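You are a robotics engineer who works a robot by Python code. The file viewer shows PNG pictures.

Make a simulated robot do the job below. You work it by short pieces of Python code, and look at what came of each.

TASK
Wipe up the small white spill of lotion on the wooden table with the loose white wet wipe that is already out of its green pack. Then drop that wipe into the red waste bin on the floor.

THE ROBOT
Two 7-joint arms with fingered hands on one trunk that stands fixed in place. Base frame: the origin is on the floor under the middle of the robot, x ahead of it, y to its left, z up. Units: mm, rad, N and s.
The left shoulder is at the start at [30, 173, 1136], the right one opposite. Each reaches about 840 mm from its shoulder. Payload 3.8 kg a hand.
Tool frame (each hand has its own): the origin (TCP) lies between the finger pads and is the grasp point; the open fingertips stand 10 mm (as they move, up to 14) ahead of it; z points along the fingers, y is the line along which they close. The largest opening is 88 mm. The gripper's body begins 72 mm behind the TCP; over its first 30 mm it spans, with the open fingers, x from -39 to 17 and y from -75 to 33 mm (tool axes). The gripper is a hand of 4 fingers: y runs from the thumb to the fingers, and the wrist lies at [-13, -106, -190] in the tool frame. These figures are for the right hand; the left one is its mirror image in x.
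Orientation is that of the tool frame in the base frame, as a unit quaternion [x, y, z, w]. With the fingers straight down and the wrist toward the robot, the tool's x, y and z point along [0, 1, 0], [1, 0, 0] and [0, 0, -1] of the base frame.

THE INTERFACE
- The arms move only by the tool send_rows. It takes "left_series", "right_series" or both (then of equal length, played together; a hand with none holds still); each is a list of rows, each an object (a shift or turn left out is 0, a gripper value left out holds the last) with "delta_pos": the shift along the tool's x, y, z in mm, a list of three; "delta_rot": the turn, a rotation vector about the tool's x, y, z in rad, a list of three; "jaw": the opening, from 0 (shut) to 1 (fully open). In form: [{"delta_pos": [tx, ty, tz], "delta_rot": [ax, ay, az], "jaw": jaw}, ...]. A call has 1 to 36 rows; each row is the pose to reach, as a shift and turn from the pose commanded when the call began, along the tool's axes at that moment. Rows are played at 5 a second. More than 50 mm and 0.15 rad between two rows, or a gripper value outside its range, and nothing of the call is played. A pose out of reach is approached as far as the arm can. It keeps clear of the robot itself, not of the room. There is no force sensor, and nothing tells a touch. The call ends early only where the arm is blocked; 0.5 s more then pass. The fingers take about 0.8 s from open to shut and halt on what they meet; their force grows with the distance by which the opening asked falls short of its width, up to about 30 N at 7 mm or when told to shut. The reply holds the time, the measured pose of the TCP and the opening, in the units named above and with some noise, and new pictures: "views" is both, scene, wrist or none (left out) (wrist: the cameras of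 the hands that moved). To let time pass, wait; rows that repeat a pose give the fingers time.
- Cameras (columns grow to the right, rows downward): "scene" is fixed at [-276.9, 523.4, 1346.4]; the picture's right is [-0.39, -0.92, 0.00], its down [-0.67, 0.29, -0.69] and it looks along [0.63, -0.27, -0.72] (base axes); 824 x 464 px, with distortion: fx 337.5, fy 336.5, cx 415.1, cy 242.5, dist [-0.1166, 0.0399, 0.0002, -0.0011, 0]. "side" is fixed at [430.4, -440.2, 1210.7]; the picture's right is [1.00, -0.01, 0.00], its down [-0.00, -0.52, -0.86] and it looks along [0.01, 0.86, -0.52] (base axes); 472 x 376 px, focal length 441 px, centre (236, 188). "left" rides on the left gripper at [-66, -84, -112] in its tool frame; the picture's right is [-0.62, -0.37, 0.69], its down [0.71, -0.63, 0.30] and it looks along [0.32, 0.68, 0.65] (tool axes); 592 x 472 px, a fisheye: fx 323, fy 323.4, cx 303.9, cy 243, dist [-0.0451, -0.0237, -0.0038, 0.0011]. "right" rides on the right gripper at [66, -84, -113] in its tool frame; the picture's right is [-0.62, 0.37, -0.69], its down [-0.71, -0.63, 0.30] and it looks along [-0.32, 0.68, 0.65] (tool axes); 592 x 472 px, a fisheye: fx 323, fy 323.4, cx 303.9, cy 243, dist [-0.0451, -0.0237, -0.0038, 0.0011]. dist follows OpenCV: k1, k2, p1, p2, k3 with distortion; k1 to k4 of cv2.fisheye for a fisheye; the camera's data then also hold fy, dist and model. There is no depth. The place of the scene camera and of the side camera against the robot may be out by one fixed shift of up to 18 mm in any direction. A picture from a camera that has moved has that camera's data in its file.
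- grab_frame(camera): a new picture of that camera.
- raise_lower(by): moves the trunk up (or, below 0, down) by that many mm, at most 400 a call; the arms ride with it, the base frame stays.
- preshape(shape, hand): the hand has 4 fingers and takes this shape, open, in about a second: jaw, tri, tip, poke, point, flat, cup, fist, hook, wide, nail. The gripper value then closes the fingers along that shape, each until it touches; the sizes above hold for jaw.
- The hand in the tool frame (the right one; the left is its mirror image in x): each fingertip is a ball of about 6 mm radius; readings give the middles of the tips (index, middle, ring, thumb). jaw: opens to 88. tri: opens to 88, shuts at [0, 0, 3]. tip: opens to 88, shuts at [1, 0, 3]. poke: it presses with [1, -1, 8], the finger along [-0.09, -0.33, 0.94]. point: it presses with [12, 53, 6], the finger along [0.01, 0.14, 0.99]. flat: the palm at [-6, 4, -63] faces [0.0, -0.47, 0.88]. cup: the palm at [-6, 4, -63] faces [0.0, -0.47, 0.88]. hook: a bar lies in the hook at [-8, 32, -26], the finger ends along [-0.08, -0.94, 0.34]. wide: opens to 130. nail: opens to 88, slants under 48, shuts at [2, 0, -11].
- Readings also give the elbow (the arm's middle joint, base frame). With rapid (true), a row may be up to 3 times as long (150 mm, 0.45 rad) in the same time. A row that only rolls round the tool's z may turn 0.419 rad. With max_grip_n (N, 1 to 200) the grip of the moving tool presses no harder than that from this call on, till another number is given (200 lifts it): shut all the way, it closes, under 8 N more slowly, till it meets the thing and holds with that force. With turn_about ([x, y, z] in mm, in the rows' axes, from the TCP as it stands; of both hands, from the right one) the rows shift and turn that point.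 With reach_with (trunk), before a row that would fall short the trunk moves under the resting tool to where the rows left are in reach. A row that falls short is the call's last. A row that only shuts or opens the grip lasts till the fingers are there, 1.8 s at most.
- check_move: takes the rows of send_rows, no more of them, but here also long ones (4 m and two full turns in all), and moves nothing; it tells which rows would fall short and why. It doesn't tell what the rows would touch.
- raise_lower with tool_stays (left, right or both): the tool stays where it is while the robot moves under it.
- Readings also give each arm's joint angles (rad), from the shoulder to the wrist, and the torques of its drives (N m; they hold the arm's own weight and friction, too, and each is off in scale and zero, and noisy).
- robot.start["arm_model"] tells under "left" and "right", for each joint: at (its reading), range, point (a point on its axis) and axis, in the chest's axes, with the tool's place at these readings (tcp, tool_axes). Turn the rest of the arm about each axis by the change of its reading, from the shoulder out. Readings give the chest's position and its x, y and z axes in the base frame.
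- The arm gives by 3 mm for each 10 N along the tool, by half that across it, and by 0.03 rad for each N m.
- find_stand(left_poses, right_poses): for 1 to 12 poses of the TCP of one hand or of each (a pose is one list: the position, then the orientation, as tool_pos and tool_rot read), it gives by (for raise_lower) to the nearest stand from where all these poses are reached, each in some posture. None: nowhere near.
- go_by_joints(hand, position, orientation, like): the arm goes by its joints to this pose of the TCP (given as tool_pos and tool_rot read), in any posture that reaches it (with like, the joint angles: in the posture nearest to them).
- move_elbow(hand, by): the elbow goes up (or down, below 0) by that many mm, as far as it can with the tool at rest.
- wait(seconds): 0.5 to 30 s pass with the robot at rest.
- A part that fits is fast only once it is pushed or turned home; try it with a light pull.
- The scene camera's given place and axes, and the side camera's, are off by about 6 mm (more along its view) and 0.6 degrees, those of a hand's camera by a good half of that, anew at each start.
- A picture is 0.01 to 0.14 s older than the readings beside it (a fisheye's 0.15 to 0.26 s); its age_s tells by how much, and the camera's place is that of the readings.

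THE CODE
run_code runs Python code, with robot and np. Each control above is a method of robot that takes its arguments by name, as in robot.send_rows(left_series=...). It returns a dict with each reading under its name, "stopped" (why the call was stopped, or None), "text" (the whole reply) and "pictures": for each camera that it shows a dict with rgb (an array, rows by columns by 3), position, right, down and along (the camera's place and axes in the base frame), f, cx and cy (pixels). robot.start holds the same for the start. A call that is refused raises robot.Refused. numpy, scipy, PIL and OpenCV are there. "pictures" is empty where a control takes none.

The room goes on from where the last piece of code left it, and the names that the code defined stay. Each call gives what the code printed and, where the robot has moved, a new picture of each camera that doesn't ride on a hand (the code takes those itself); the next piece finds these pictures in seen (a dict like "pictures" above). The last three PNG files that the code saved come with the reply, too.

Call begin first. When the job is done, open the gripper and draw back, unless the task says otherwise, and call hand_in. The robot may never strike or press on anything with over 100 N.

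Request:
begin()

```text
The code runs in /workdir/runs/start0.
clock: 0.0
left_tool_pos: [392.5, 420.4, 953.8]
left_tool_rot: [0.707, 0.707, 0.0, 0.0]
left_width: 87.6
left_shape: jaw
left_fingertips: [[-4.6, 48.5, 1.3], [8.6, 50.3, 3.0], [22.6, 49.9, 0.7], [-0.6, -49.5, 1.1]]
left_joint angles: [1.093, 0.318, 0.386, 2.129, 1.314, 0.106, -2.161]
left_joint torques: [-2.21, -10.11, 2.77, -1.77, 0.04, 0.2, 0.11]
left_elbow: [102.2, 378.0, 1377.0]
right_tool_pos: [559.5, 73.0, 1004.5]
right_tool_rot: [0.707, 0.707, 0.001, 0.001]
right_width: 87.7
right_shape: jaw
right_fingertips: [[5.4, 48.6, 2.0], [-8.7, 50.3, 3.4], [-23.8, 50.2, 0.5], [0.2, -50.7, 0.8]]
right_joint angles: [-0.579, 0.873, -0.093, 1.58, -1.173, 0.552, 1.41]
right_joint torques: [-3.68, -13.44, 1.75, -5.75, -0.33, -0.19, 0.13]
right_elbow: [258.2, -99.6, 1355.2]
trunk travel left (down, up): [-143.0, 447.0]
chest position: [-0.0, 0.4, 1136.1]
chest axes: [[1.0, 0.0, -0.0003], [0.0, 1.0, -0.0002], [0.0003, 0.0002, 1.0]]
at 0 s; pictures: scene, side
```

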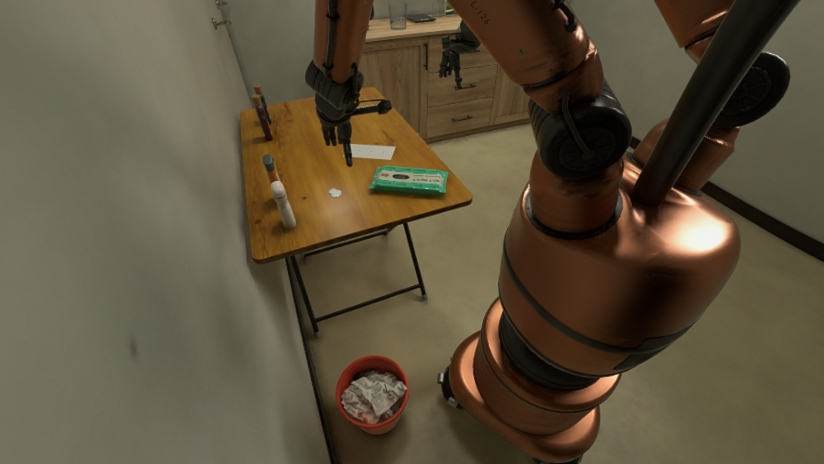

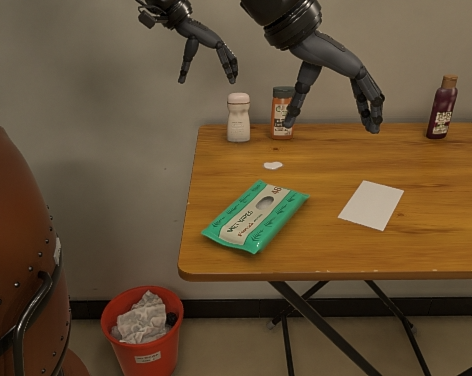

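```python
import numpy as np, cv2
from PIL import Image
print(robot.start.keys())
print(robot.start["arm_model"])
P={}
for c in ["scene","side","left","right"]:
    r=robot.grab_frame(camera=c)
    p=r["pictures"][c]; P[c]=p
    print(c,{k:v for k,v in p.items() if k!="rgb"})
def save(p,name,s=2,box=None):
    im=p["rgb"] if isinstance(p,dict) else p
    if box: im=im[box[1]:box[3],box[0]:box[2]]
    Image.fromarray(np.ascontiguousarray(im).astype(np.uint8)).resize((int(im.shape[1]*s),int(im.shape[0]*s)),Image.BICUBIC).save(name)
save(P["left"],"l.png");save(P["right"],"r.png");save(P["side"],"s.png",3)
```

```text
dict_keys(['stopped', 'text', 'clock', 'left_tool_pos', 'left_tool_rot', 'left_width', 'left_shape', 'left_fingertips', 'left_joint angles', 'left_joint torques', 'left_elbow', 'right_tool_pos', 'right_tool_rot', 'right_width', 'right_shape', 'right_fingertips', 'right_joint angles', 'right_joint torques', 'right_elbow', 'trunk travel left (down, up)', 'chest position', 'chest axes', 'pictures', 'arm_model'])
{'left': {'at': [1.09293, 0.31852, 0.38659, 2.1293, 1.31493, 0.10734, -2.16072], 'range': [[-2.25147, 2.25147], [-1.46608, 2.05949], [-2.56563, 2.56563], [0.03491, 2.56563], [-2.86234, 2.86234], [-2.00713, 2.00713], [-3.00197, 3.00197]], 'point': [[29.8, 119.1, -148.3], [29.7, 173.3, 0.3], [43.6, 230.0, 77.4], [102.3, 379.1, 240.2], [173.0, 414.1, 176.1], [284.5, 432.1, 8.2], [326.6, 432.1, -47.7]], 'axis': [[-0.0002, 0.3428, 0.9394], [-0.8879, 0.4321, -0.1579], [-0.1438, -0.5867, -0.7969], [-0.6577, 0.6584, -0.3661], [-0.5509, -0.0889, 0.8298], [-0.6635, -0.5564, -0.5001], [-0.602, 0.0001, 0.7985]], 'slides': [False, False, False, False, False, False, False], 'tcp': [390.4, 419.5, -181.6], 'tool_axes': [[0.0, 1.0, -0.0001], [1.0, 0.0, 0.0002], [0.0002,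 -0.0001, -1.0]]}, 'right': {'at': [-0.57962, 0.87249, -0.09198, 1.57935, -1.17199, 0.5517, 1.4097], 'range': [[-2.25147, 2.25147], [-1.46608, 2.05949], [-2.56563, 2.56563], [0.03491, 2.56563], [-2.86234, 2.86234], [-2.00713, 2.00713], [-3.00197, 3.00197]], 'point': [[29.8, -119.4, -148.3], [29.7, -173.6, 0.2], [91.7, -156.8, 72.6], [257.1, -99.3, 219.3], [335.3, -43.7, 185.8], [452.8, 61.0, 58.5], [495.0, 61.0, 2.7]], 'axis': [[0.0002, 0.3431, -0.9393], [-0.5477, 0.7859, 0.2869], [0.6407, 0.1735, 0.748], [-0.496, 0.8371, 0.2308], [0.5806, 0.5173, -0.6287], [-0.7876, 0.1611, -0.5948], [0.6026, 0.0001, -0.798]], 'slides': [False, False, False, False, False, False, False], 'tcp': [558.9, 73.6, -131.1], 'tool_axes': [[0.0005, 1.0, 0.0005], [1.0, -0.0005, 0.001], [0.001, 0.0005, -1.0]]}}
scene {'position': array([-276.9,  523.4, 1346.4]), 'right': array([-0.3941, -0.9191,  0.    ]), 'down': array([-0.6657,  0.2855, -0.6895]), 'along': array([ 0.6337, -0.2717, -0.7243]), 'f': 337.5, 'cx': 415.1, 'cy': 242.5, 'fy': 336.5, 'dist': array([-0.1166,  0.0399,  0.0002, -0.0011,  0.    ]), 'model': 'radial', 'age_s': 0.023}
side {'position': array([ 430.4, -440.2, 1210.7]), 'right': array([ 1.    , -0.0066,  0.    ]), 'down': array([-0.0034, -0.5162, -0.8565]), 'along': array([ 0.0056,  0.8564, -0.5162]), 'f': 441.2, 'cx': 236.0, 'cy': 188.0, 'age_s': 0.035}
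left {'position': array([ 305. ,  353.8, 1066.2]), 'right': array([-0.3688, -0.6195, -0.693 ]), 'down': array([-0.6286,  0.7154, -0.305 ]), 'along': array([ 0.6847,  0.3231, -0.6532]), 'f': 323.0, 'cx': 303.9, 'cy': 243.0, 'fy': 323.4, 'dist': array([-0.0451, -0.0237, -0.0038,  0.0011]), 'model': 'fisheye', 'age_s': 0.25}
right {'position': array([ 473.6,  140.1, 1116.4]), 'right': array([ 0.3665, -0.6208,  0.6931]), 'down': array([-0.631 , -0.7132, -0.3053]), 'along': array([ 0.6838, -0.3254, -0.6531]), 'f': 323.0, 'cx': 303.9, 'cy': 243.0, 'fy': 323.4, 'dist': array([-0.0451, -0.0237, -0.0038,  0.0011]), 'model': 'fisheye', 'age_s': 0.222}
at 0 s; pictures: l.png, r.png, s.png
```

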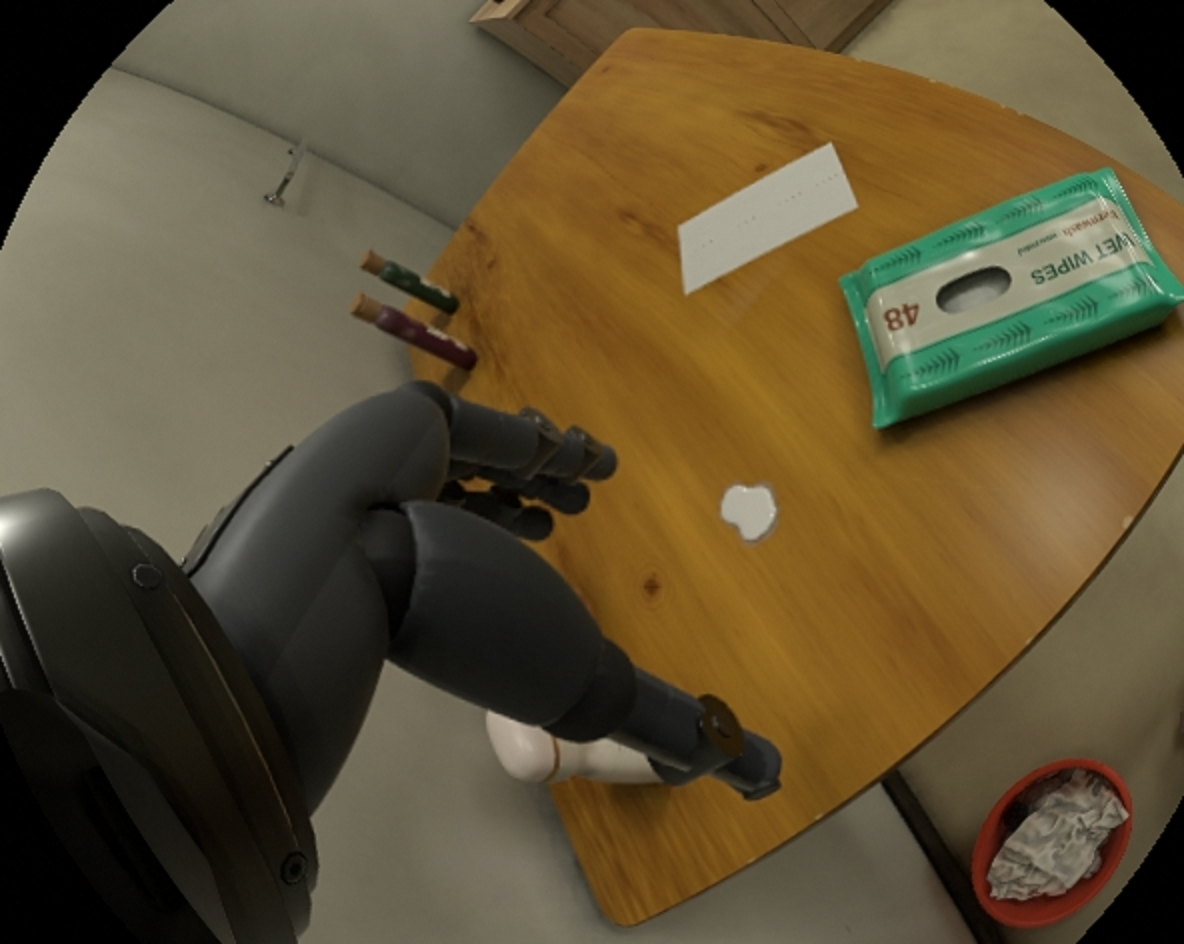

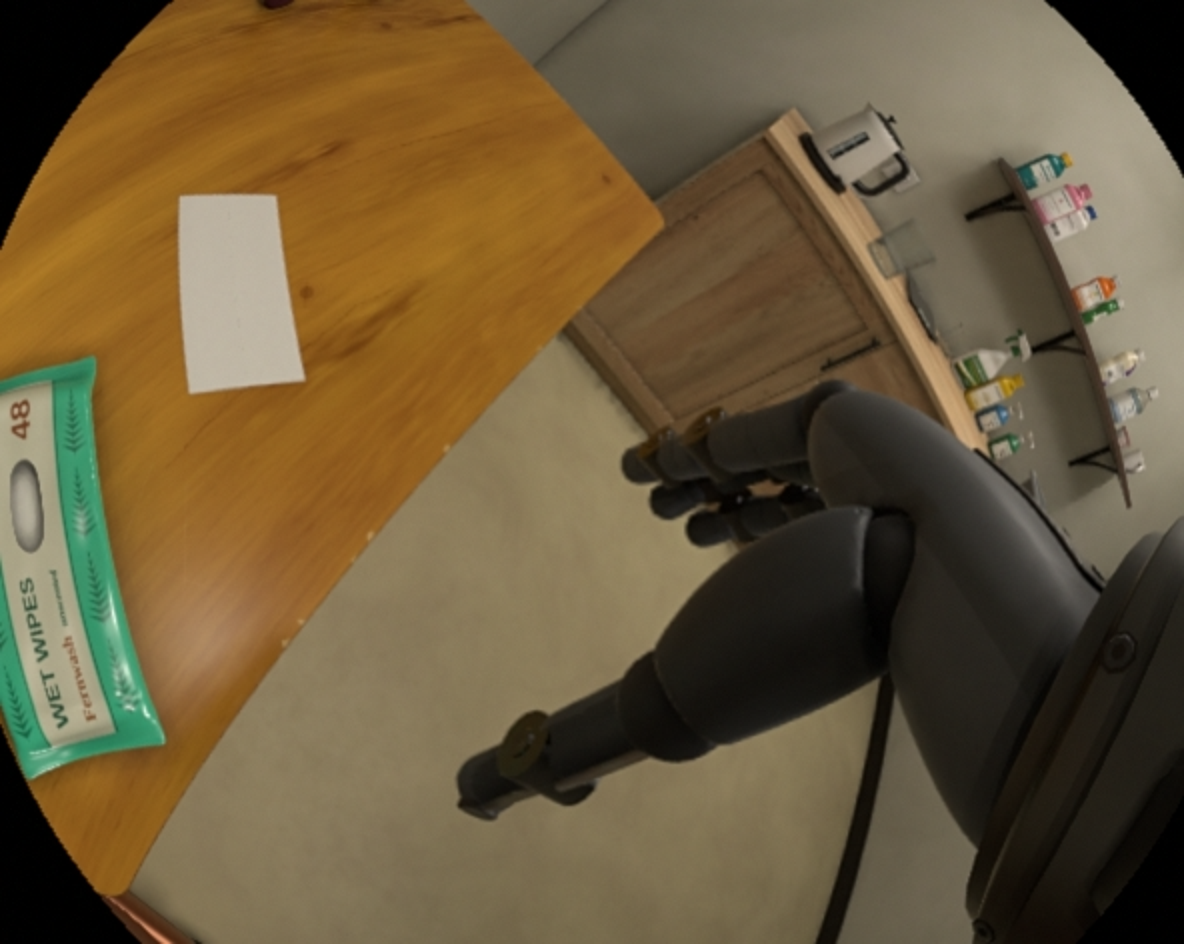

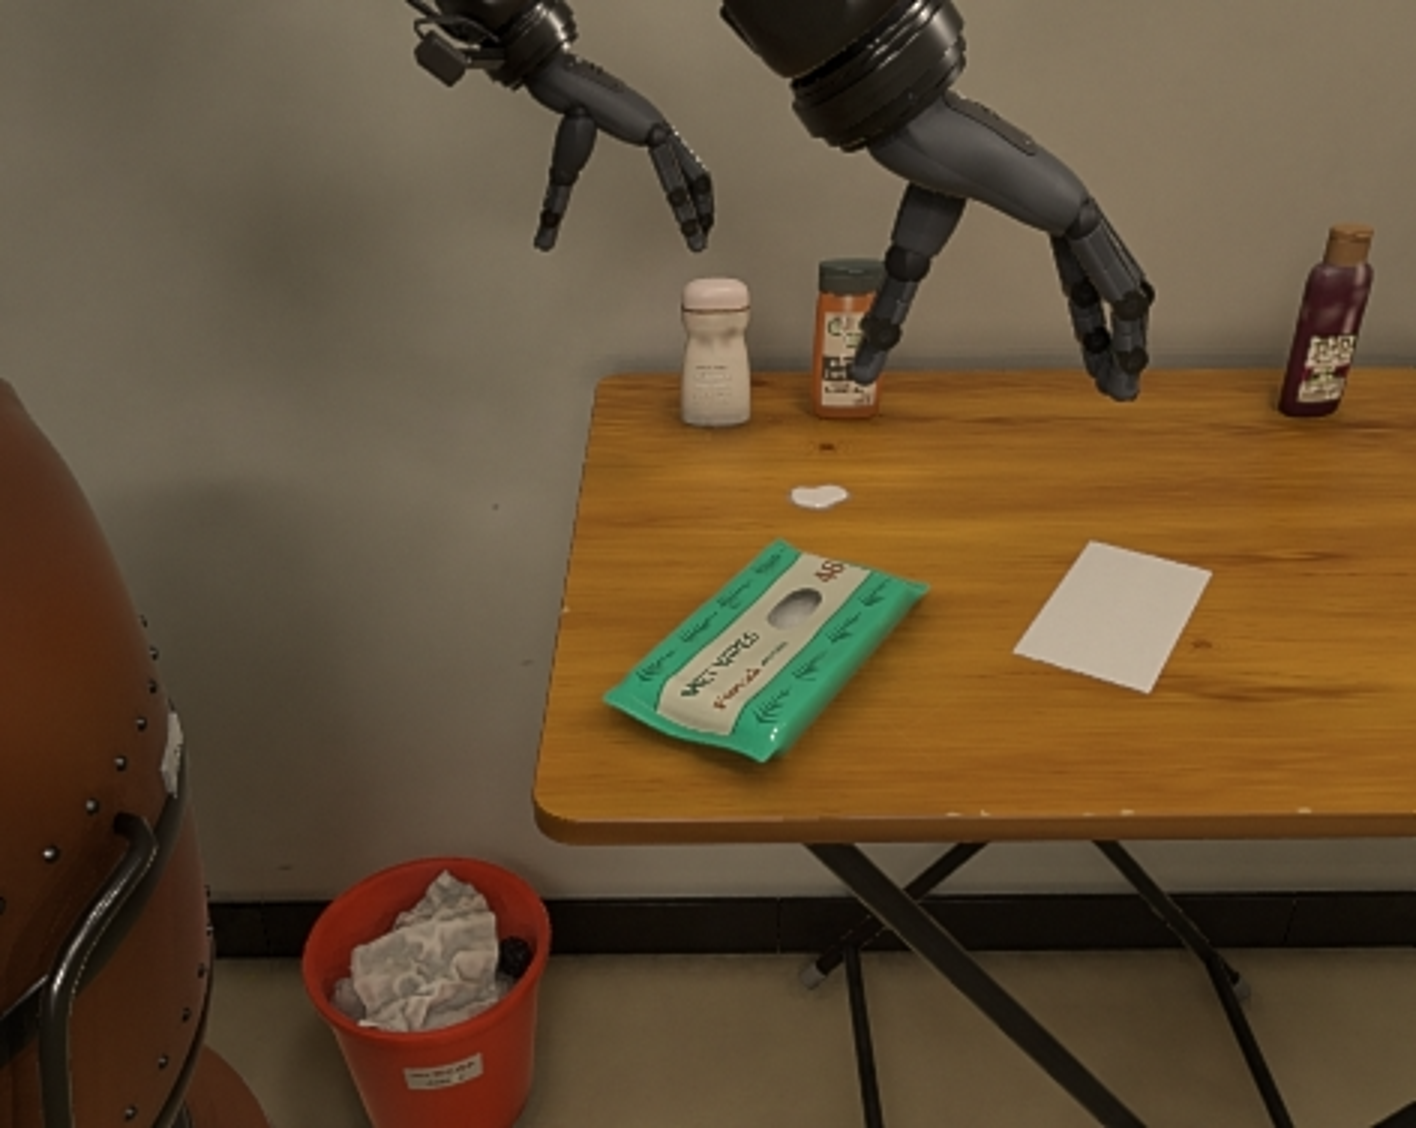

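```python
from scipy.spatial.transform import Rotation as Rot
def KD(p):
    return np.array([[p['f'],0,p['cx']],[0,p.get('fy',p['f']),p['cy']],[0,0,1.]]), np.array(p.get('dist',np.zeros(5)),float)
def ray(p,u,v):
    K,D=KD(p); pt=np.array([[[u,v]]],float)
    if p.get('model')=='fisheye': n=cv2.fisheye.undistortPoints(pt,K,D)[0,0]
    else: n=cv2.undistortPoints(pt,K,D)[0,0]
    d=n[0]*p['right']+n[1]*p['down']+p['along']
    return np.array(p['position'],float),d/np.linalg.norm(d)
def proj(p,X):
    X=np.atleast_2d(np.array(X,float))-p['position']
    C=np.stack([X@p['right'],X@p['down'],X@p['along']],1)
    K,D=KD(p)
    if p.get('model')=='fisheye':
        rr=np.hypot(C[:,0],C[:,1]); th=np.arctan2(rr,C[:,2])
        td=th*(1+D[0]*th**2+D[1]*th**4+D[2]*th**6+D[3]*th**8)
        s=td/np.maximum(rr,1e-9)
        return np.stack([K[0,0]*C[:,0]*s+K[0,2],K[1,1]*C[:,1]*s+K[1,2]],1)
    return cv2.projectPoints(C.reshape(-1,1,3),np.zeros(3),np.zeros(3),K,D)[0].reshape(-1,2)
def tri(*obs):
    A=np.zeros((3,3));b=np.zeros(3);R=[]
    for p,u,v in obs:
        o,d=ray(p,u,v);M=np.eye(3)-np.outer(d,d);A+=M;b+=M@o;R.append((o,M))
    X=np.linalg.solve(A,b)
    return X.round(1),[round(float(np.linalg.norm(M@(X-o))),1) for o,M in R]
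def onz(p,u,v,z):
    o,d=ray(p,u,v);return (o+d*(z-o[2])/d[2]).round(1)
L,Rr,S,C=P['left'],P['right'],P['side'],P['scene']
f=lambda u,v,s:((u+.5)/s-.5,(v+.5)/s-.5)
cor={'A':[(L,*f(686,294,2)),(Rr,*f(180,196,2)),(S,*f(1091,541,3))],
'B':[(L,*f(678,226,2)),(Rr,*f(276,195,2)),(S,*f(1212,572,3))],
'C':[(L,*f(832,143,2)),(Rr,*f(305,380,2)),(S,*f(1150,692,3))],
'D':[(L,*f(858,207,2)),(Rr,*f(190,393,2)),(S,*f(1014,652,3))]}
for k,o in cor.items(): print(k,tri(*o),tri(*o[:2]))
print('spill',tri((L,*f(749,511,2)),(S,*f(820,495,3)),(C,335,192.5)))
print('knot',tri((L,*f(762,168,2)),(Rr,*f(306,292,2)),(S,*f(1202,645,3))))
print('bin',tri((L,*f(1053,843,2)),(S,*f(427,947,3)),(C,372,391)))
save(C,'c.png',3,(200,40,560,464))
```

```text
A (array([711.1, 365.6, 750. ]), [1.3, 7.5, 8.8]) (array([717.1, 367.1, 750.1]), [2.9, 2.9])
B (array([781.9, 323.2, 750.3]), [1.6, 7.1, 8.7]) (array([789.4, 324.5, 749.6]), [2.3, 2.3])
C (array([700.4, 188.4, 747.9]), [1.1, 6.1, 7.2]) (array([706.4, 188.1, 746.5]), [2.1, 2.1])
D (array([629.9, 232. , 747.1]), [2.4, 5.9, 8.1]) (array([634. , 232.4, 748.4]), [1.8, 1.8])
spill (array([522.6, 433.3, 748.3]), [6.2, 4.7, 1.7])
knot (array([747.4, 238.3, 748.3]), [1.2, 6.9, 8.0])
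bin (array([160.5, 500.2, 189.6]), [14.9, 9.5, 8.0])
at 0 s; pictures: c.png
```

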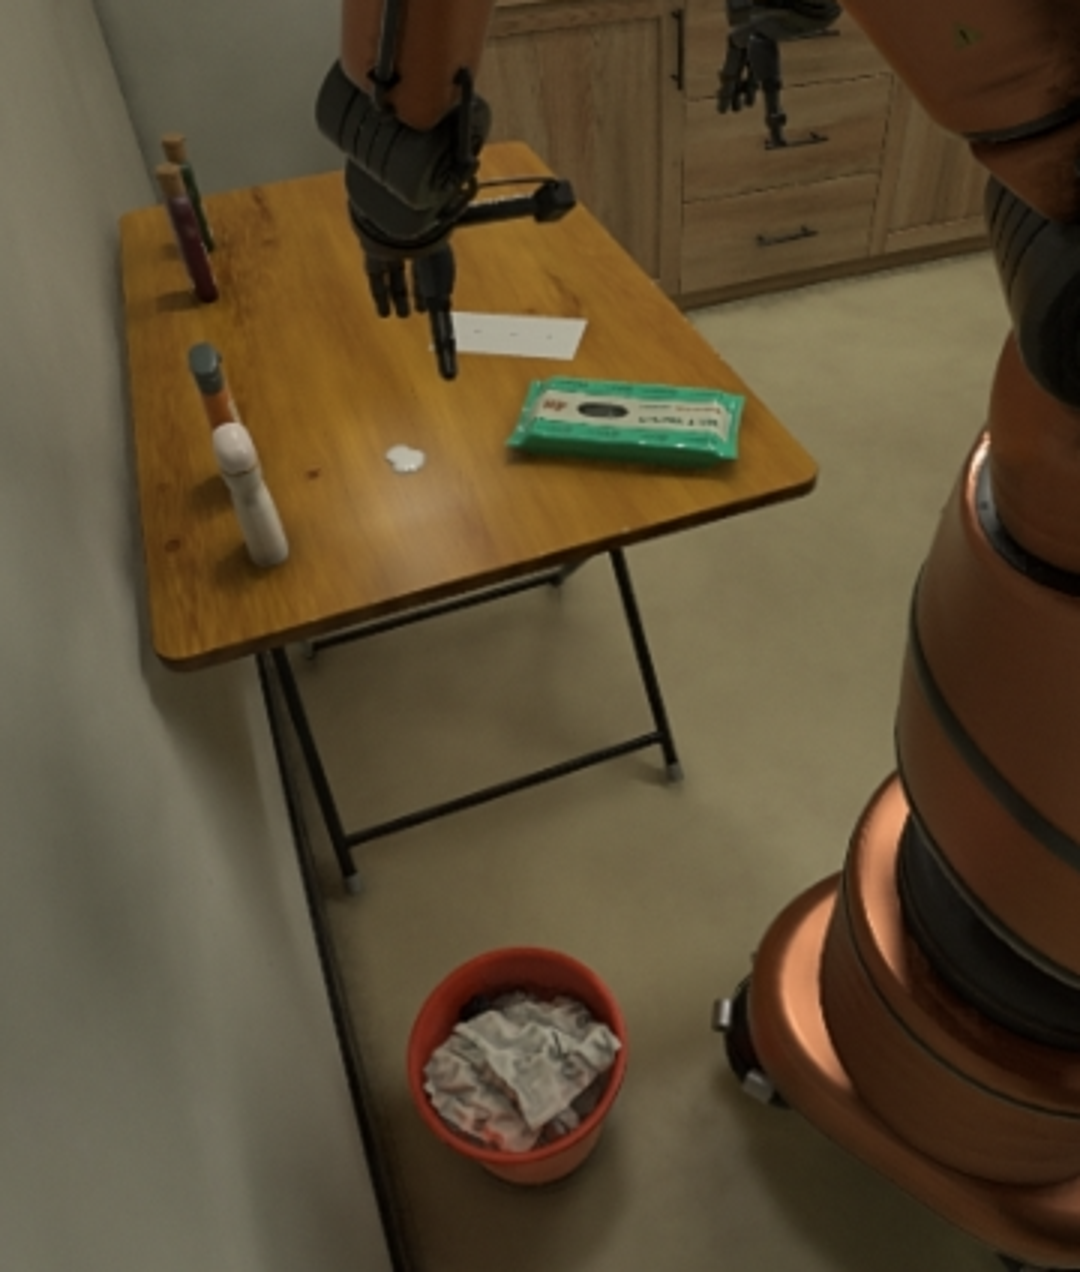

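```python
Z=749
print('white bottle base',onz(S,*f(716,420,3),Z),onz(C,200+268/3,40+552/3,Z),'top',tri((S,*f(716,283,3)),(C,200+233/3,40+440/3)))
print('orange base',onz(S,*f(845,412,3),Z),'top',tri((S,*f(850,265,3)),(C,200+204/3,40+357/3)))
print('purple',onz(S,*f(1308,410,3),Z))
for a,b in [((877,428),(779,541)),((840,279),(931,585)),((1110,169),(765,762)),((1183,297),(604,697))]:
    print('pack',tri((L,*f(*a,2)),(S,*f(*b,3))))
print('table',[onz(S,*f(*a,3),Z) for a in [(598,378),(535,812),(1400,368),(1400,812)]])
print('wall base',[onz(S,*f(*a,3),0) for a in [(260,957),(700,953),(1300,948)]])
from scipy.optimize import least_squares
rimS=[(303,968),(330,903),(380,870),(440,857),(500,868),(540,900),(551,935),(530,990),(480,1025),(410,1040),(340,1026)]
rimC=[(408,1055),(430,997),(480,957),(530,947),(585,965),(620,1010),(630,1055),(612,1110),(560,1155),(510,1163),(450,1145),(418,1102)]
rimL=[(973,865),(990,815),(1030,775),(1080,759),(1120,772),(1134,805),(1120,860),(1080,910),(1035,927),(990,912)]
obs=[(S,*f(*a,3)) for a in rimS]+[(C,200+f(*a,3)[0],40+f(*a,3)[1]) for a in rimC]+[(L,*f(*a,2)) for a in rimL]
def res(x): return [np.linalg.norm(onz2(p,u,v,x[2])[:2]-x[:2])-x[3] for p,u,v in obs]
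def onz2(p,u,v,z):
    o,d=ray(p,u,v);return (o+d*(z-o[2])/d[2])
s=least_squares(res,[160,500,220,110]);print('bin',s.x.round(1),np.abs(s.fun).max())
def Rz(yaw,tilt=0):
    y=np.array([np.cos(yaw),np.sin(yaw),0]);z=np.array([0,0,-1.]);x=np.cross(y,z)
    return Rot.from_matrix(np.stack([x,y,z],1))*Rot.from_rotvec([tilt,0,0])
for yaw in [-30,-15,0,15,30,58]:
    q=Rz(np.radians(yaw)).as_quat().tolist()
    print(yaw,robot.find_stand(left_poses=[[711,278,752]+q,[711,278,850]+q,[525,433,755]+q])['text'])
```

```text
white bottle base [442.7 557.7 749. ] [437.4 575.7 749. ] top (array([443.7, 572. , 863.1]), [2.2, 2.2])
orange base [550.7 572.8 749. ] top (array([550.8, 579. , 877.8]), [4.9, 4.9])
purple [939.4 574.3 749. ]
pack (array([488.3, 344.6, 760.5]), [6.0, 6.0])
pack (array([582.8, 288.2, 759.9]), [5.1, 5.1])
pack (array([468.8, 107.2, 761.5]), [5.6, 5.6])
pack (array([382.8, 162.6, 762.8]), [8.0, 8.0])
table [array([339.5, 646.2, 749. ]), array([344. ,  79.5, 749. ]), array([1057.7,  664.1,  749. ]), array([790.3,  76.5, 749. ])]
wall base [array([-95.9, 669.7,   0. ]), array([426.9, 672.4,   0. ]), array([1145.3,  675.5,    0. ])]
bin [157.8 497.1 204.2 122.4] 12.06145314881384
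-30 by: None
-15 by: None
0 by: None
15 by: -100.0
30 by: None
58 by: None
at 0 s; pictures: scene, side
```

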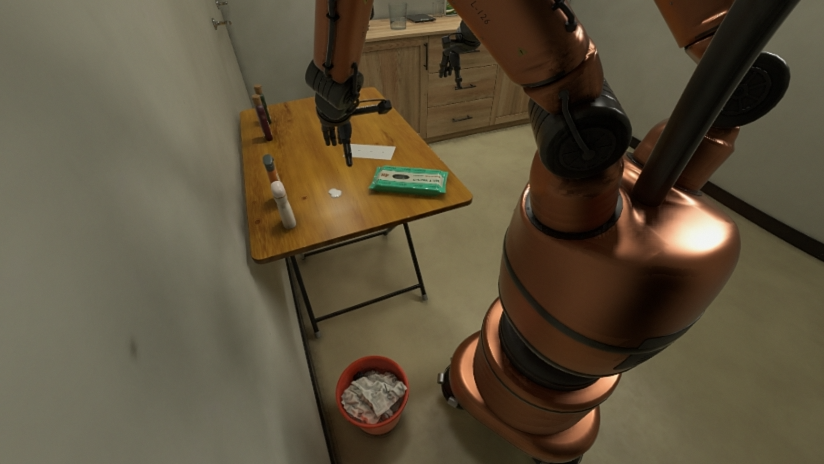

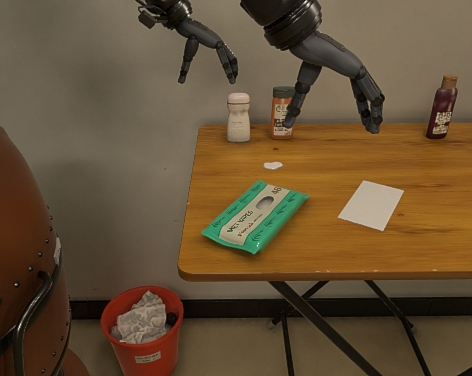

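```python
for pos in [[711,278,752],[695,270,752],[680,255,752],[525,433,755]]:
    out=[]
    for yaw in [-30,-15,0,10,20,30,45,58]:
        q=Rz(np.radians(yaw)).as_quat().tolist()
        out.append((yaw,robot.find_stand(left_poses=[pos+q])['by']))
    print(pos,out)
for z in [600,500,400,330]:
  out=[]
  for yaw in [0,30,60,90]:
    for t in [0,-0.4]:
        q=Rz(np.radians(yaw),t).as_quat().tolist()
        out.append((yaw,t,robot.find_stand(left_poses=[[158,497,z]+q])['by']))
  print(z,out)
```

```text
[711, 278, 752] [(-30, None), (-15, None), (0, None), (10, -100.0), (20, -100.0), (30, None), (45, None), (58, None)]
[695, 270, 752] [(-30, None), (-15, -100.0), (0, -100.0), (10, -100.0), (20, -100.0), (30, -100.0), (45, -100.0), (58, None)]
[680, 255, 752] [(-30, -100.0), (-15, -100.0), (0, -100.0), (10, -100.0), (20, -100.0), (30, -100.0), (45, -100.0), (58, -100.0)]
[525, 433, 755] [(-30, -100.0), (-15, -100.0), (0, -100.0), (10, 0.0), (20, 0.0), (30, 0.0), (45, 0.0), (58, 0.0)]
600 [(0, 0, 0.0), (0, -0.4, -100.0), (30, 0, 0.0), (30, -0.4, 0.0), (60, 0, 0.0), (60, -0.4, 0.0), (90, 0, 0.0), (90, -0.4, 0.0)]
500 [(0, 0, -100.0), (0, -0.4, -100.0), (30, 0, -100.0), (30, -0.4, -100.0), (60, 0, -100.0), (60, -0.4, -100.0), (90, 0, -100.0), (90, -0.4, -100.0)]
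400 [(0, 0, -100.0), (0, -0.4, None), (30, 0, -100.0), (30, -0.4, -100.0), (60, 0, -100.0), (60, -0.4, -100.0), (90, 0, -100.0), (90, -0.4, -100.0)]
330 [(0, 0, None), (0, -0.4, None), (30, 0, -100.0), (30, -0.4, None), (60, 0, -100.0), (60, -0.4, None), (90, 0, -100.0), (90, -0.4, None)]
at 0 s; pictures: scene, side
```

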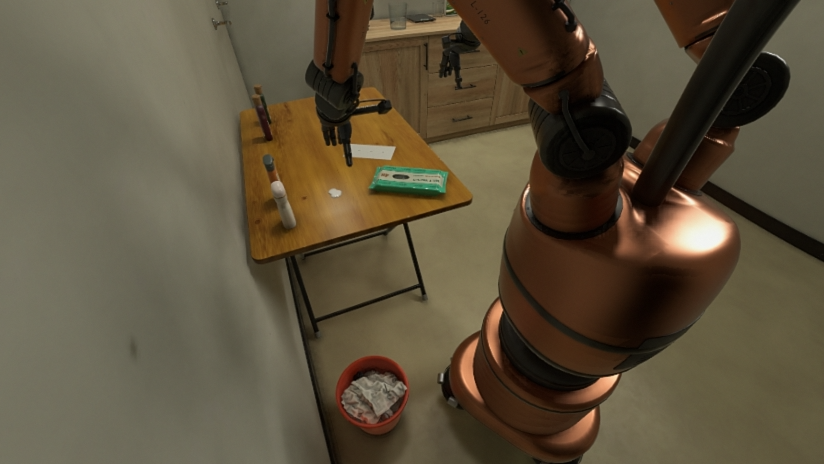

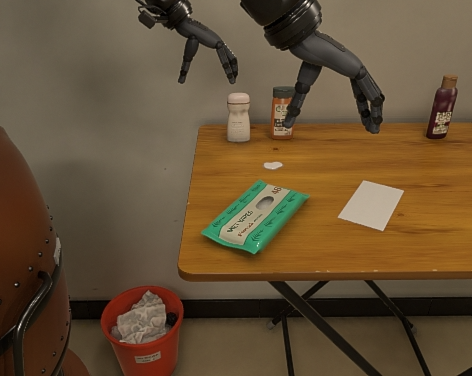

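```python
st={'r':robot.start}
def pose(h='left',r=None):
    r=r or st['r']; return np.array(r[h+'_tool_pos'],float),Rot.from_quat(r[h+'_tool_rot'])
def show(r,h='left'):
    st['r']=r
    print('t',r['clock'],'stop',r['stopped'],'pos',r[h+'_tool_pos'],'rot',r[h+'_tool_rot'],'w',r[h+'_width'],'tq',r[h+'_joint torques'],'elb',r[h+'_elbow'],'chest',r['chest position'])
cmd={h:pose(h) for h in ['left','right']}
def sync(h='left'): cmd[h]=pose(h)
def mkrows(h,wps,step=25,astep=0.1):
    p0,R0=cmd[h]; p,R=p0,R0; rows=[]
    for w in wps:
        p1=np.array(w[0],float) if w[0] is not None else p; R1=w[1] if len(w)>1 and w[1] is not None else R
        j=w[2] if len(w)>2 else None
        rv=(R.inv()*R1).as_rotvec()
        n=max(1,int(np.ceil(np.linalg.norm(p1-p)/step-1e-6)),int(np.ceil(np.linalg.norm(rv)/astep-1e-6)))
        for i in range(1,n+1):
            pi=p+(p1-p)*i/n; Ri=R*Rot.from_rotvec(rv*i/n)
            row={'delta_pos':R0.inv().apply(pi-p0).tolist(),'delta_rot':(R0.inv()*Ri).as_rotvec().tolist()}
            if j is not None: row['jaw']=float(j)
            rows.append(row)
        p,R=p1,R1
    return rows,(p,R)
def go(h,wps,step=25,astep=0.1,quiet=False,**kw):
    rows,end=mkrows(h,wps,step,astep)
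    r=robot.send_rows(**{h+'_series':rows},**kw)
    st['r']=r
    if not quiet or r['stopped']: show(r,h)
    if r['stopped']: print(r['text']); sync(h)
    else: cmd[h]=end
    return r
def chk(h,wps,step=50,astep=0.15):
    rows,end=mkrows(h,wps,step,astep); print(robot.check_move(**{h+'_series':rows})['text'])
def cam(c): return robot.grab_frame(camera=c)['pictures'][c]
r=robot.raise_lower(by=-120,tool_stays='both'); print(r['text']); st['r']=r; sync('left'); sync('right')
chk('left',[([560,380,900],Rz(np.radians(15))),([695,275,820],None),([705,275,755],None)])
```

```text
clock: 2.4
left_tool_pos: [390.1, 420.7, 955.3]
left_tool_rot: [0.707, 0.707, 0.0, 0.0]
left_width: 87.6
left_shape: jaw
left_fingertips: [[-4.6, 48.5, 1.3], [8.6, 50.3, 3.0], [22.6, 49.9, 0.7], [-0.6, -49.5, 1.1]]
left_joint angles: [0.592, 0.035, -0.075, 2.044, 0.435, 0.387, -1.129]
left_joint torques: [-1.81, -7.42, 1.93, -2.6, 0.26, -0.21, 0.08]
left_elbow: [64.2, 308.8, 1312.1]
right_tool_pos: [560.5, 73.6, 1005.3]
right_tool_rot: [0.707, 0.707, 0.001, 0.001]
right_width: 87.7
right_shape: jaw
right_fingertips: [[5.4, 48.6, 2.0], [-8.7, 50.3, 3.4], [-23.8, 50.2, 0.5], [0.2, -50.7, 0.8]]
right_joint angles: [-0.545, 0.723, 0.066, 1.429, -0.962, 0.815, 1.094]
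right_joint torques: [-3.93, -12.27, 2.27, -5.51, -0.51, -0.42, 0.17]
right_elbow: [234.2, -130.5, 1265.8]
trunk travel left (down, up): [-23.0, 567.0]
chest position: [0.0, -0.9, 1018.1]
chest axes: [[1.0, 0.0, -0.0003], [0.0, 1.0, -0.0001], [0.0003, 0.0001, 1.0]]
every row is in reach
left fingertips at the last pose, as now bent (base frame): [[754.0, 282.0, 752.0], [752.0, 296.0, 751.0], [748.0, 309.0, 754.0], [657.0, 261.0, 753.0]]
at 2 s; pictures: scene, side
```

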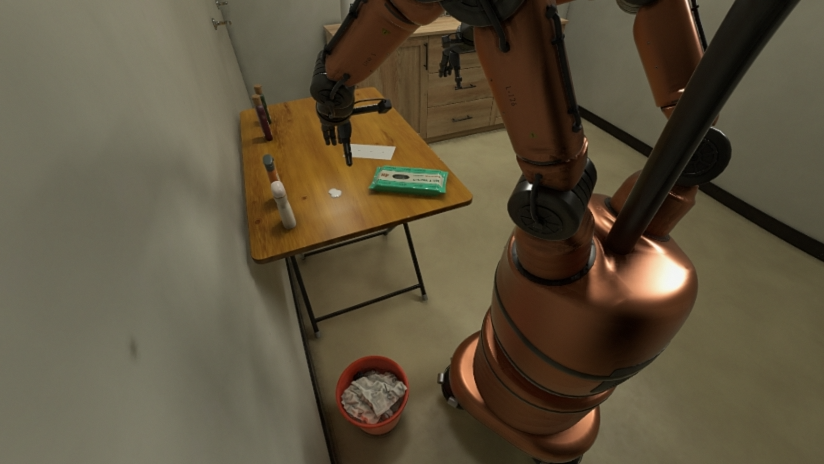

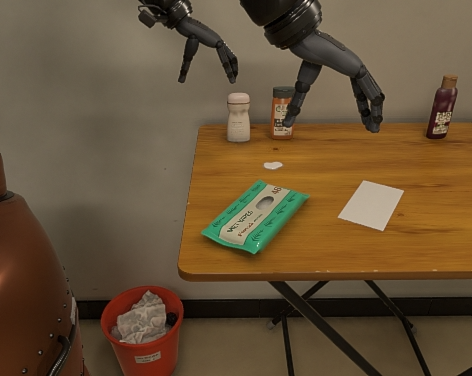

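```python
go('right',[([550,10,1100],None)])
go('left',[([500,410,900],Rz(np.radians(15)))])
robot.wait(seconds=0.5)
L1=cam('left')
go('left',[([620,330,880],None),([690,270,830],None)])
show(robot.wait(seconds=0.5))
L2=cam('left')
save(L1,'l1.png');save(L2,'l2.png')
```

```text
t 3.9 stop None pos [548.6, 10.2, 1097.9] rot [0.707, 0.707, 0.001, 0.001] w 87.7 tq [-3.93, -10.86, 1.99, -6.21, -0.47, -0.39, 0.07] elb [200.4, -179.5, 1296.9] chest [0.0, -0.8, 1018.0]
t 5.3 stop None pos [502.3, 410.0, 899.7] rot [0.608, 0.794, 0.002, 0.001] w 87.6 tq [-3.21, -9.31, 1.02, -2.9, 0.07, -0.29, 0.09] elb [178.0, 304.5, 1274.8] chest [-0.2, -0.9, 1018.0]
t 8.4 stop None pos [689.8, 267.8, 828.3] rot [0.609, 0.793, 0.001, 0.001] w 87.6 tq [-4.95, -14.47, -1.81, -3.25, -0.04, -0.42, 0.09] elb [324.8, 191.5, 1155.7] chest [0.0, -1.0, 1018.0]
t 8.9 stop None pos [690.0, 267.9, 827.9] rot [0.609, 0.793, 0.001, 0.001] w 87.6 tq [-4.96, -14.09, -2.13, -3.28, -0.02, -0.41, 0.11] elb [324.8, 189.0, 1155.6] chest [0.0, -0.9, 1018.0]
at 9 s; pictures: scene, side, l1.png, l2.png
```

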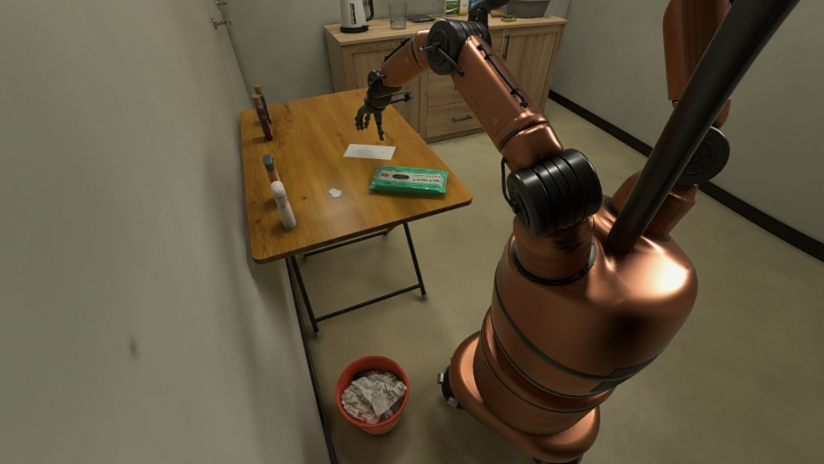

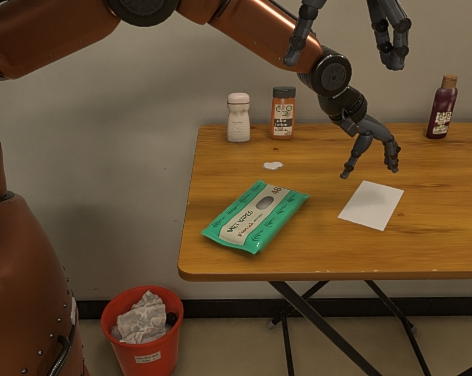

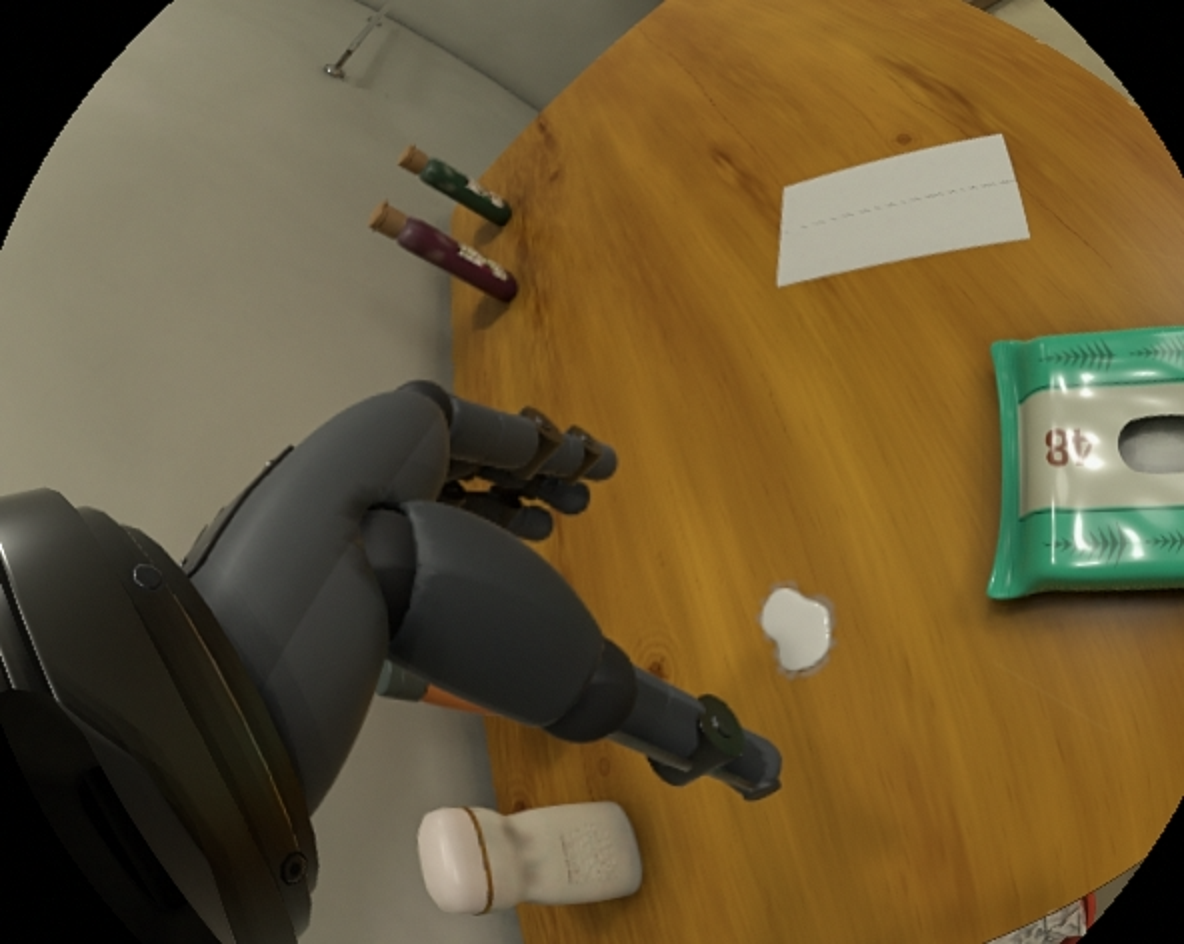

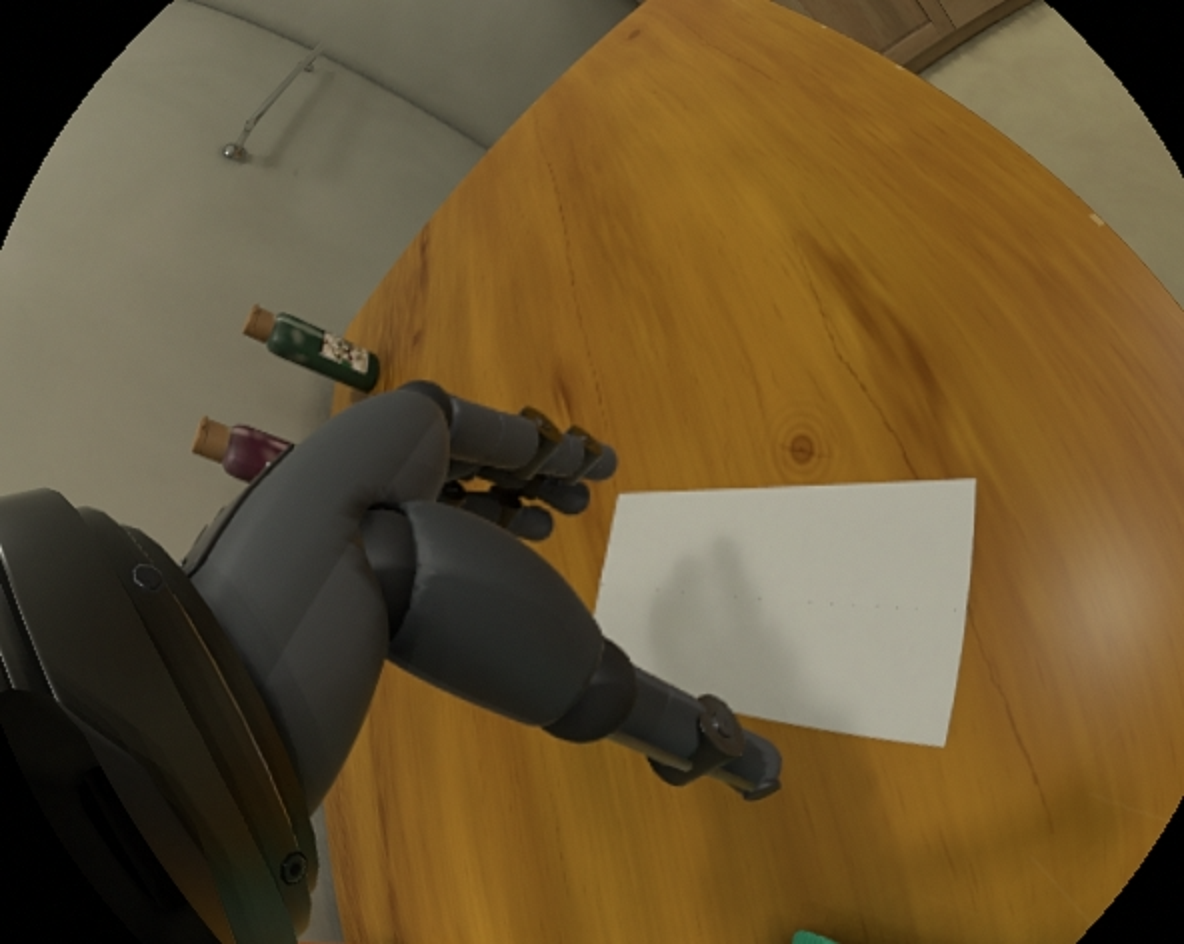

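```python
W={'A':[(L,*f(686,294,2)),(L1,*f(777,287,2))],
'B':[(L,*f(678,226,2)),(L1,*f(784,187,2)),(L2,*f(618,494,2))],
'C':[(L,*f(832,143,2)),(L1,*f(1002,134,2)),(L2,*f(976,478,2))],
'D':[(L,*f(858,207,2)),(L1,*f(1030,238,2)),(L2,*f(945,746,2))],
'knot':[(L,*f(762,168,2)),(L1,*f(904,139,2)),(L2,*f(802,449,2))],
'spill':[(L,*f(749,511,2)),(L1,*f(797,629,2))]}
for k,o in W.items(): print(k,tri(*o),[onz(*a,749) for a in o])
print('line',onz(L2,*f(955,609,2),749),onz(L2,*f(760,599,2),749),onz(L2,*f(602,584,2),749))
print('spill outline',[onz(L1,*f(*a,2),749) for a in [(787,584),(760,620),(797,677),(835,630),(828,600)]])
def enh(p,box,s,name,lo=120,hi=200):
    im=p['rgb'][box[1]:box[3],box[0]:box[2]].astype(float)
    save(np.clip((im-lo)/(hi-lo)*255,0,255),name,s)
enh(L1,(375,55,530,155),8,'a.png');enh(L2,(285,225,500,385),6,'b.png')
print(proj(L2,pose()[0]+pose()[1].apply(np.array(st['r']['left_fingertips'])))*2)
```

```text
A (array([709.8, 365.6, 753. ]), [0.4, 0.4]) [array([714.5, 365.5, 749. ]), array([714.3, 366.6, 749. ])]
B (array([788.2, 323.3, 747.4]), [0.5, 0.3, 0.2]) [array([786.7, 323.4, 749. ]), array([785.6, 323.4, 749. ]), array([786.7, 321.9, 749. ])]
C (array([705.9, 187. , 745.2]), [0.4, 0.2, 0.2]) [array([700.8, 188.7, 749. ]), array([702.2, 189. , 749. ]), array([704.3, 187. , 749. ])]
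D (array([634.6, 230.6, 745.6]), [0.1, 0.1, 0.2]) [array([631.4, 231.9, 749. ]), array([632. , 231.9, 749. ]), array([634.4, 229.6, 749. ])]
knot (array([753.1, 237.5, 746.1]), [0.7, 0.5, 0.3]) [array([748.5, 238. , 749. ]), array([749.7, 238.9, 749. ]), array([751.4, 236.9, 749. ])]
spill (array([531.8, 437.1, 744.9]), [0.4, 0.4]) [array([529.1, 436.4, 749. ]), array([530.1, 435. , 749. ])]
line [671.6 211.7 749. ] [708.8 273.3 749. ] [751.1 342.  749. ]
spill outline [array([552.8, 432.2, 749. ]), array([543.3, 451.8, 749. ]), array([509. , 442.7, 749. ]), array([520.8, 417.6, 749. ]), array([535.2, 415.7, 749. ])]
[[578.66835672 464.37973809]
 [554.10835148 494.62956012]
 [521.99974561 525.77890743]
 [729.80629877 770.74907598]]
at 9 s; pictures: a.png, b.png
```

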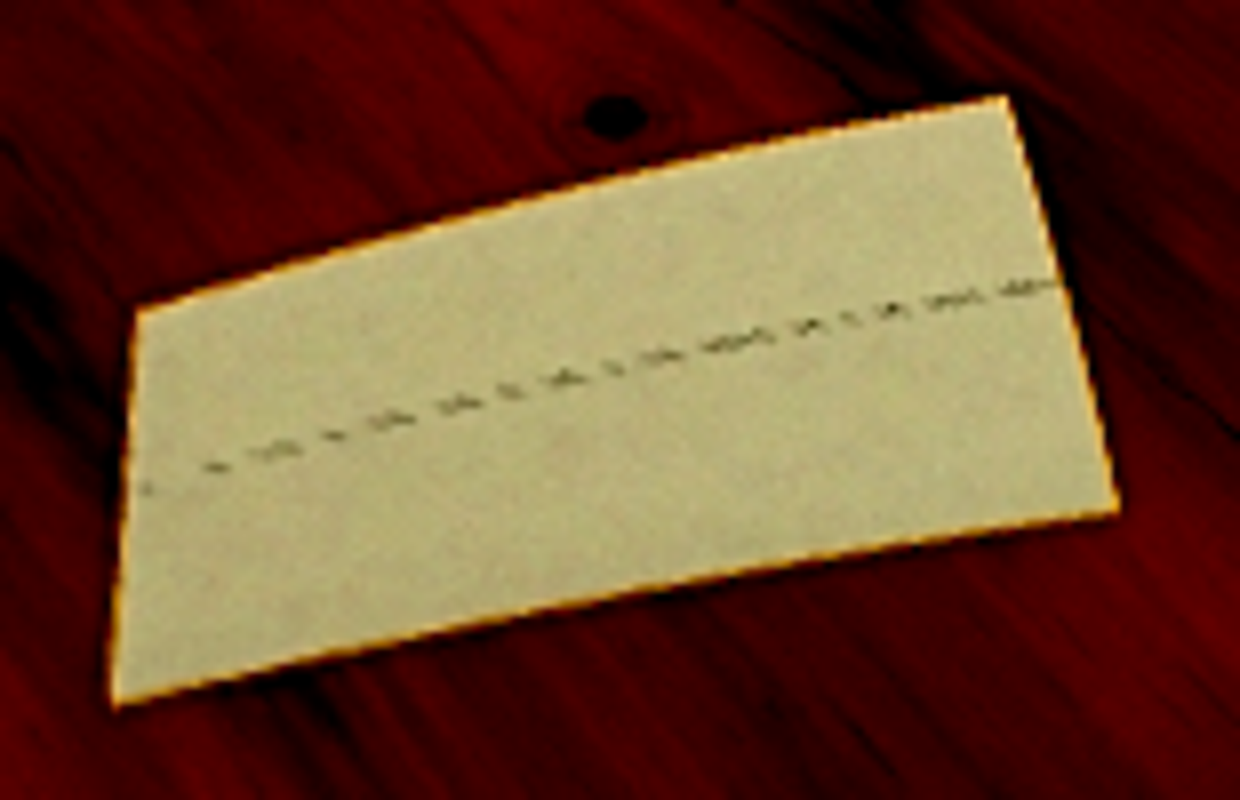

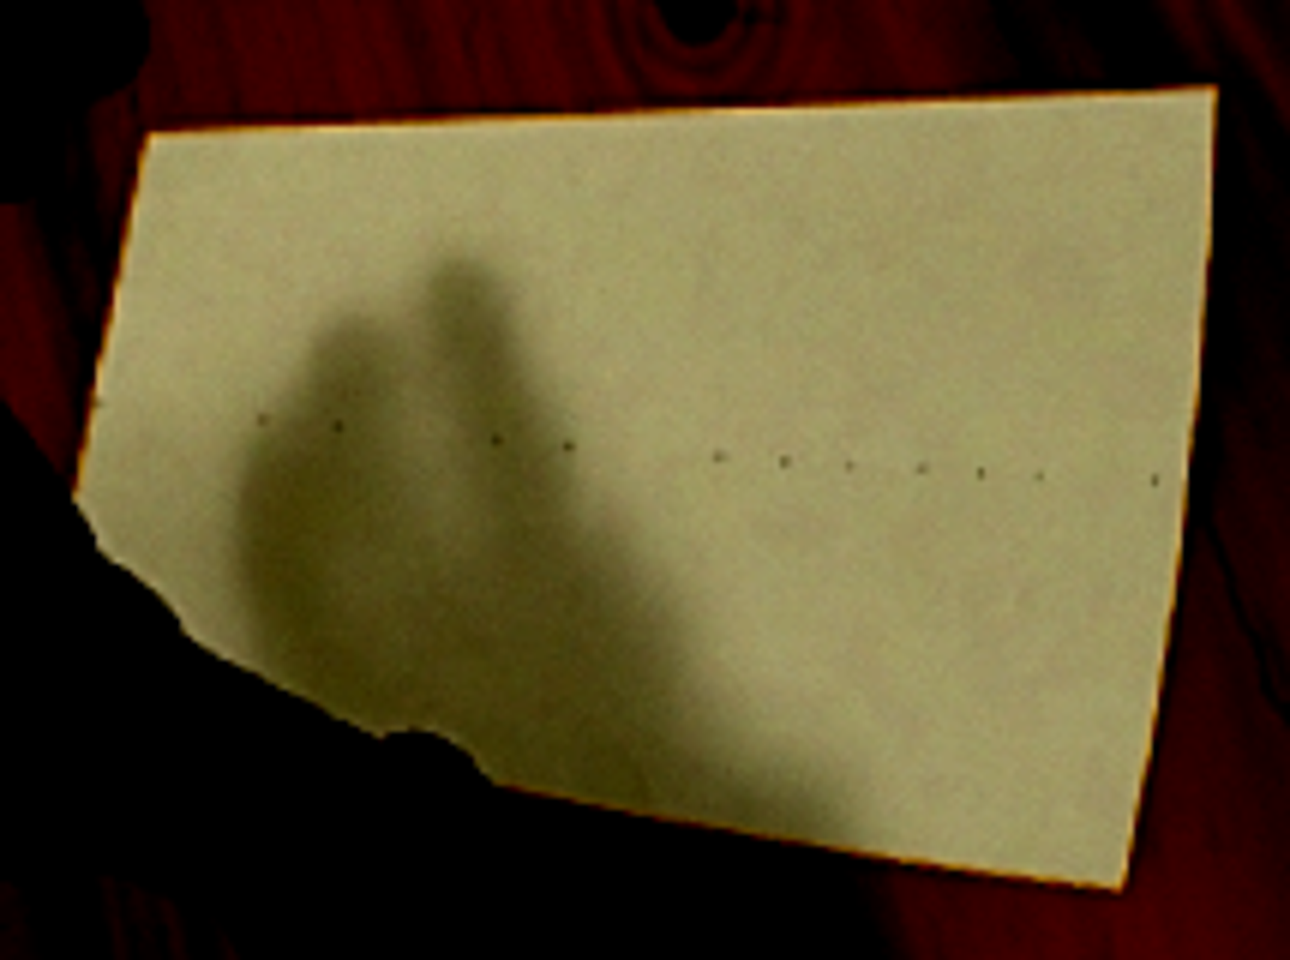

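```python
def tips(r=None,h='left'):
    r=r or st['r']; p,R=pose(h,r); return (p+R.apply(np.array(r[h+'_fingertips']))).round(1)
r=go('left',[([703,268,785],Rz(np.radians(5)),0.6)],step=15)
r=robot.wait(seconds=0.5); show(r); print(r['left_fingertips']); print(tips(), r['left_joint angles'])
L3=cam('left'); save(L3,'l.png')
print(proj(L3,tips())*2)
save(cam('side'),'s.png',5,(270,120,450,260))
```

```text
t 10.8 stop None pos [703.1, 267.0, 783.9] rot [0.675, 0.738, 0.001, -0.002] w 53.7 tq [-5.17, -15.11, -1.06, -3.52, 0.01, -0.3, 0.17] elb [336.5, 223.3, 1117.3] chest [0.1, -0.9, 1018.0]
t 11.3 stop None pos [703.2, 267.1, 784.2] rot [0.675, 0.738, 0.001, -0.002] w 53.7 tq [-5.06, -14.93, -0.73, -3.41, 0.03, -0.37, 0.11] elb [336.5, 223.3, 1117.3] chest [0.1, -0.9, 1018.0]
[[-5.2, 32.0, 4.8], [9.0, 31.9, 3.2], [22.8, 32.5, 0.6], [-0.1, -33.9, 2.8]]
[[735.5 264.8 779.3]
 [734.2 278.9 781. ]
 [733.5 292.7 783.7]
 [669.4 264.  781.4]] [0.003, 1.131, -0.396, 1.016, 0.168, 0.326, -0.218]
[[610.78856073 508.67125782]
 [575.31001311 542.82666571]
 [539.1202182  572.10865546]
 [703.32332959 720.43578533]]
at 11 s; pictures: scene, side, l.png, s.png
```

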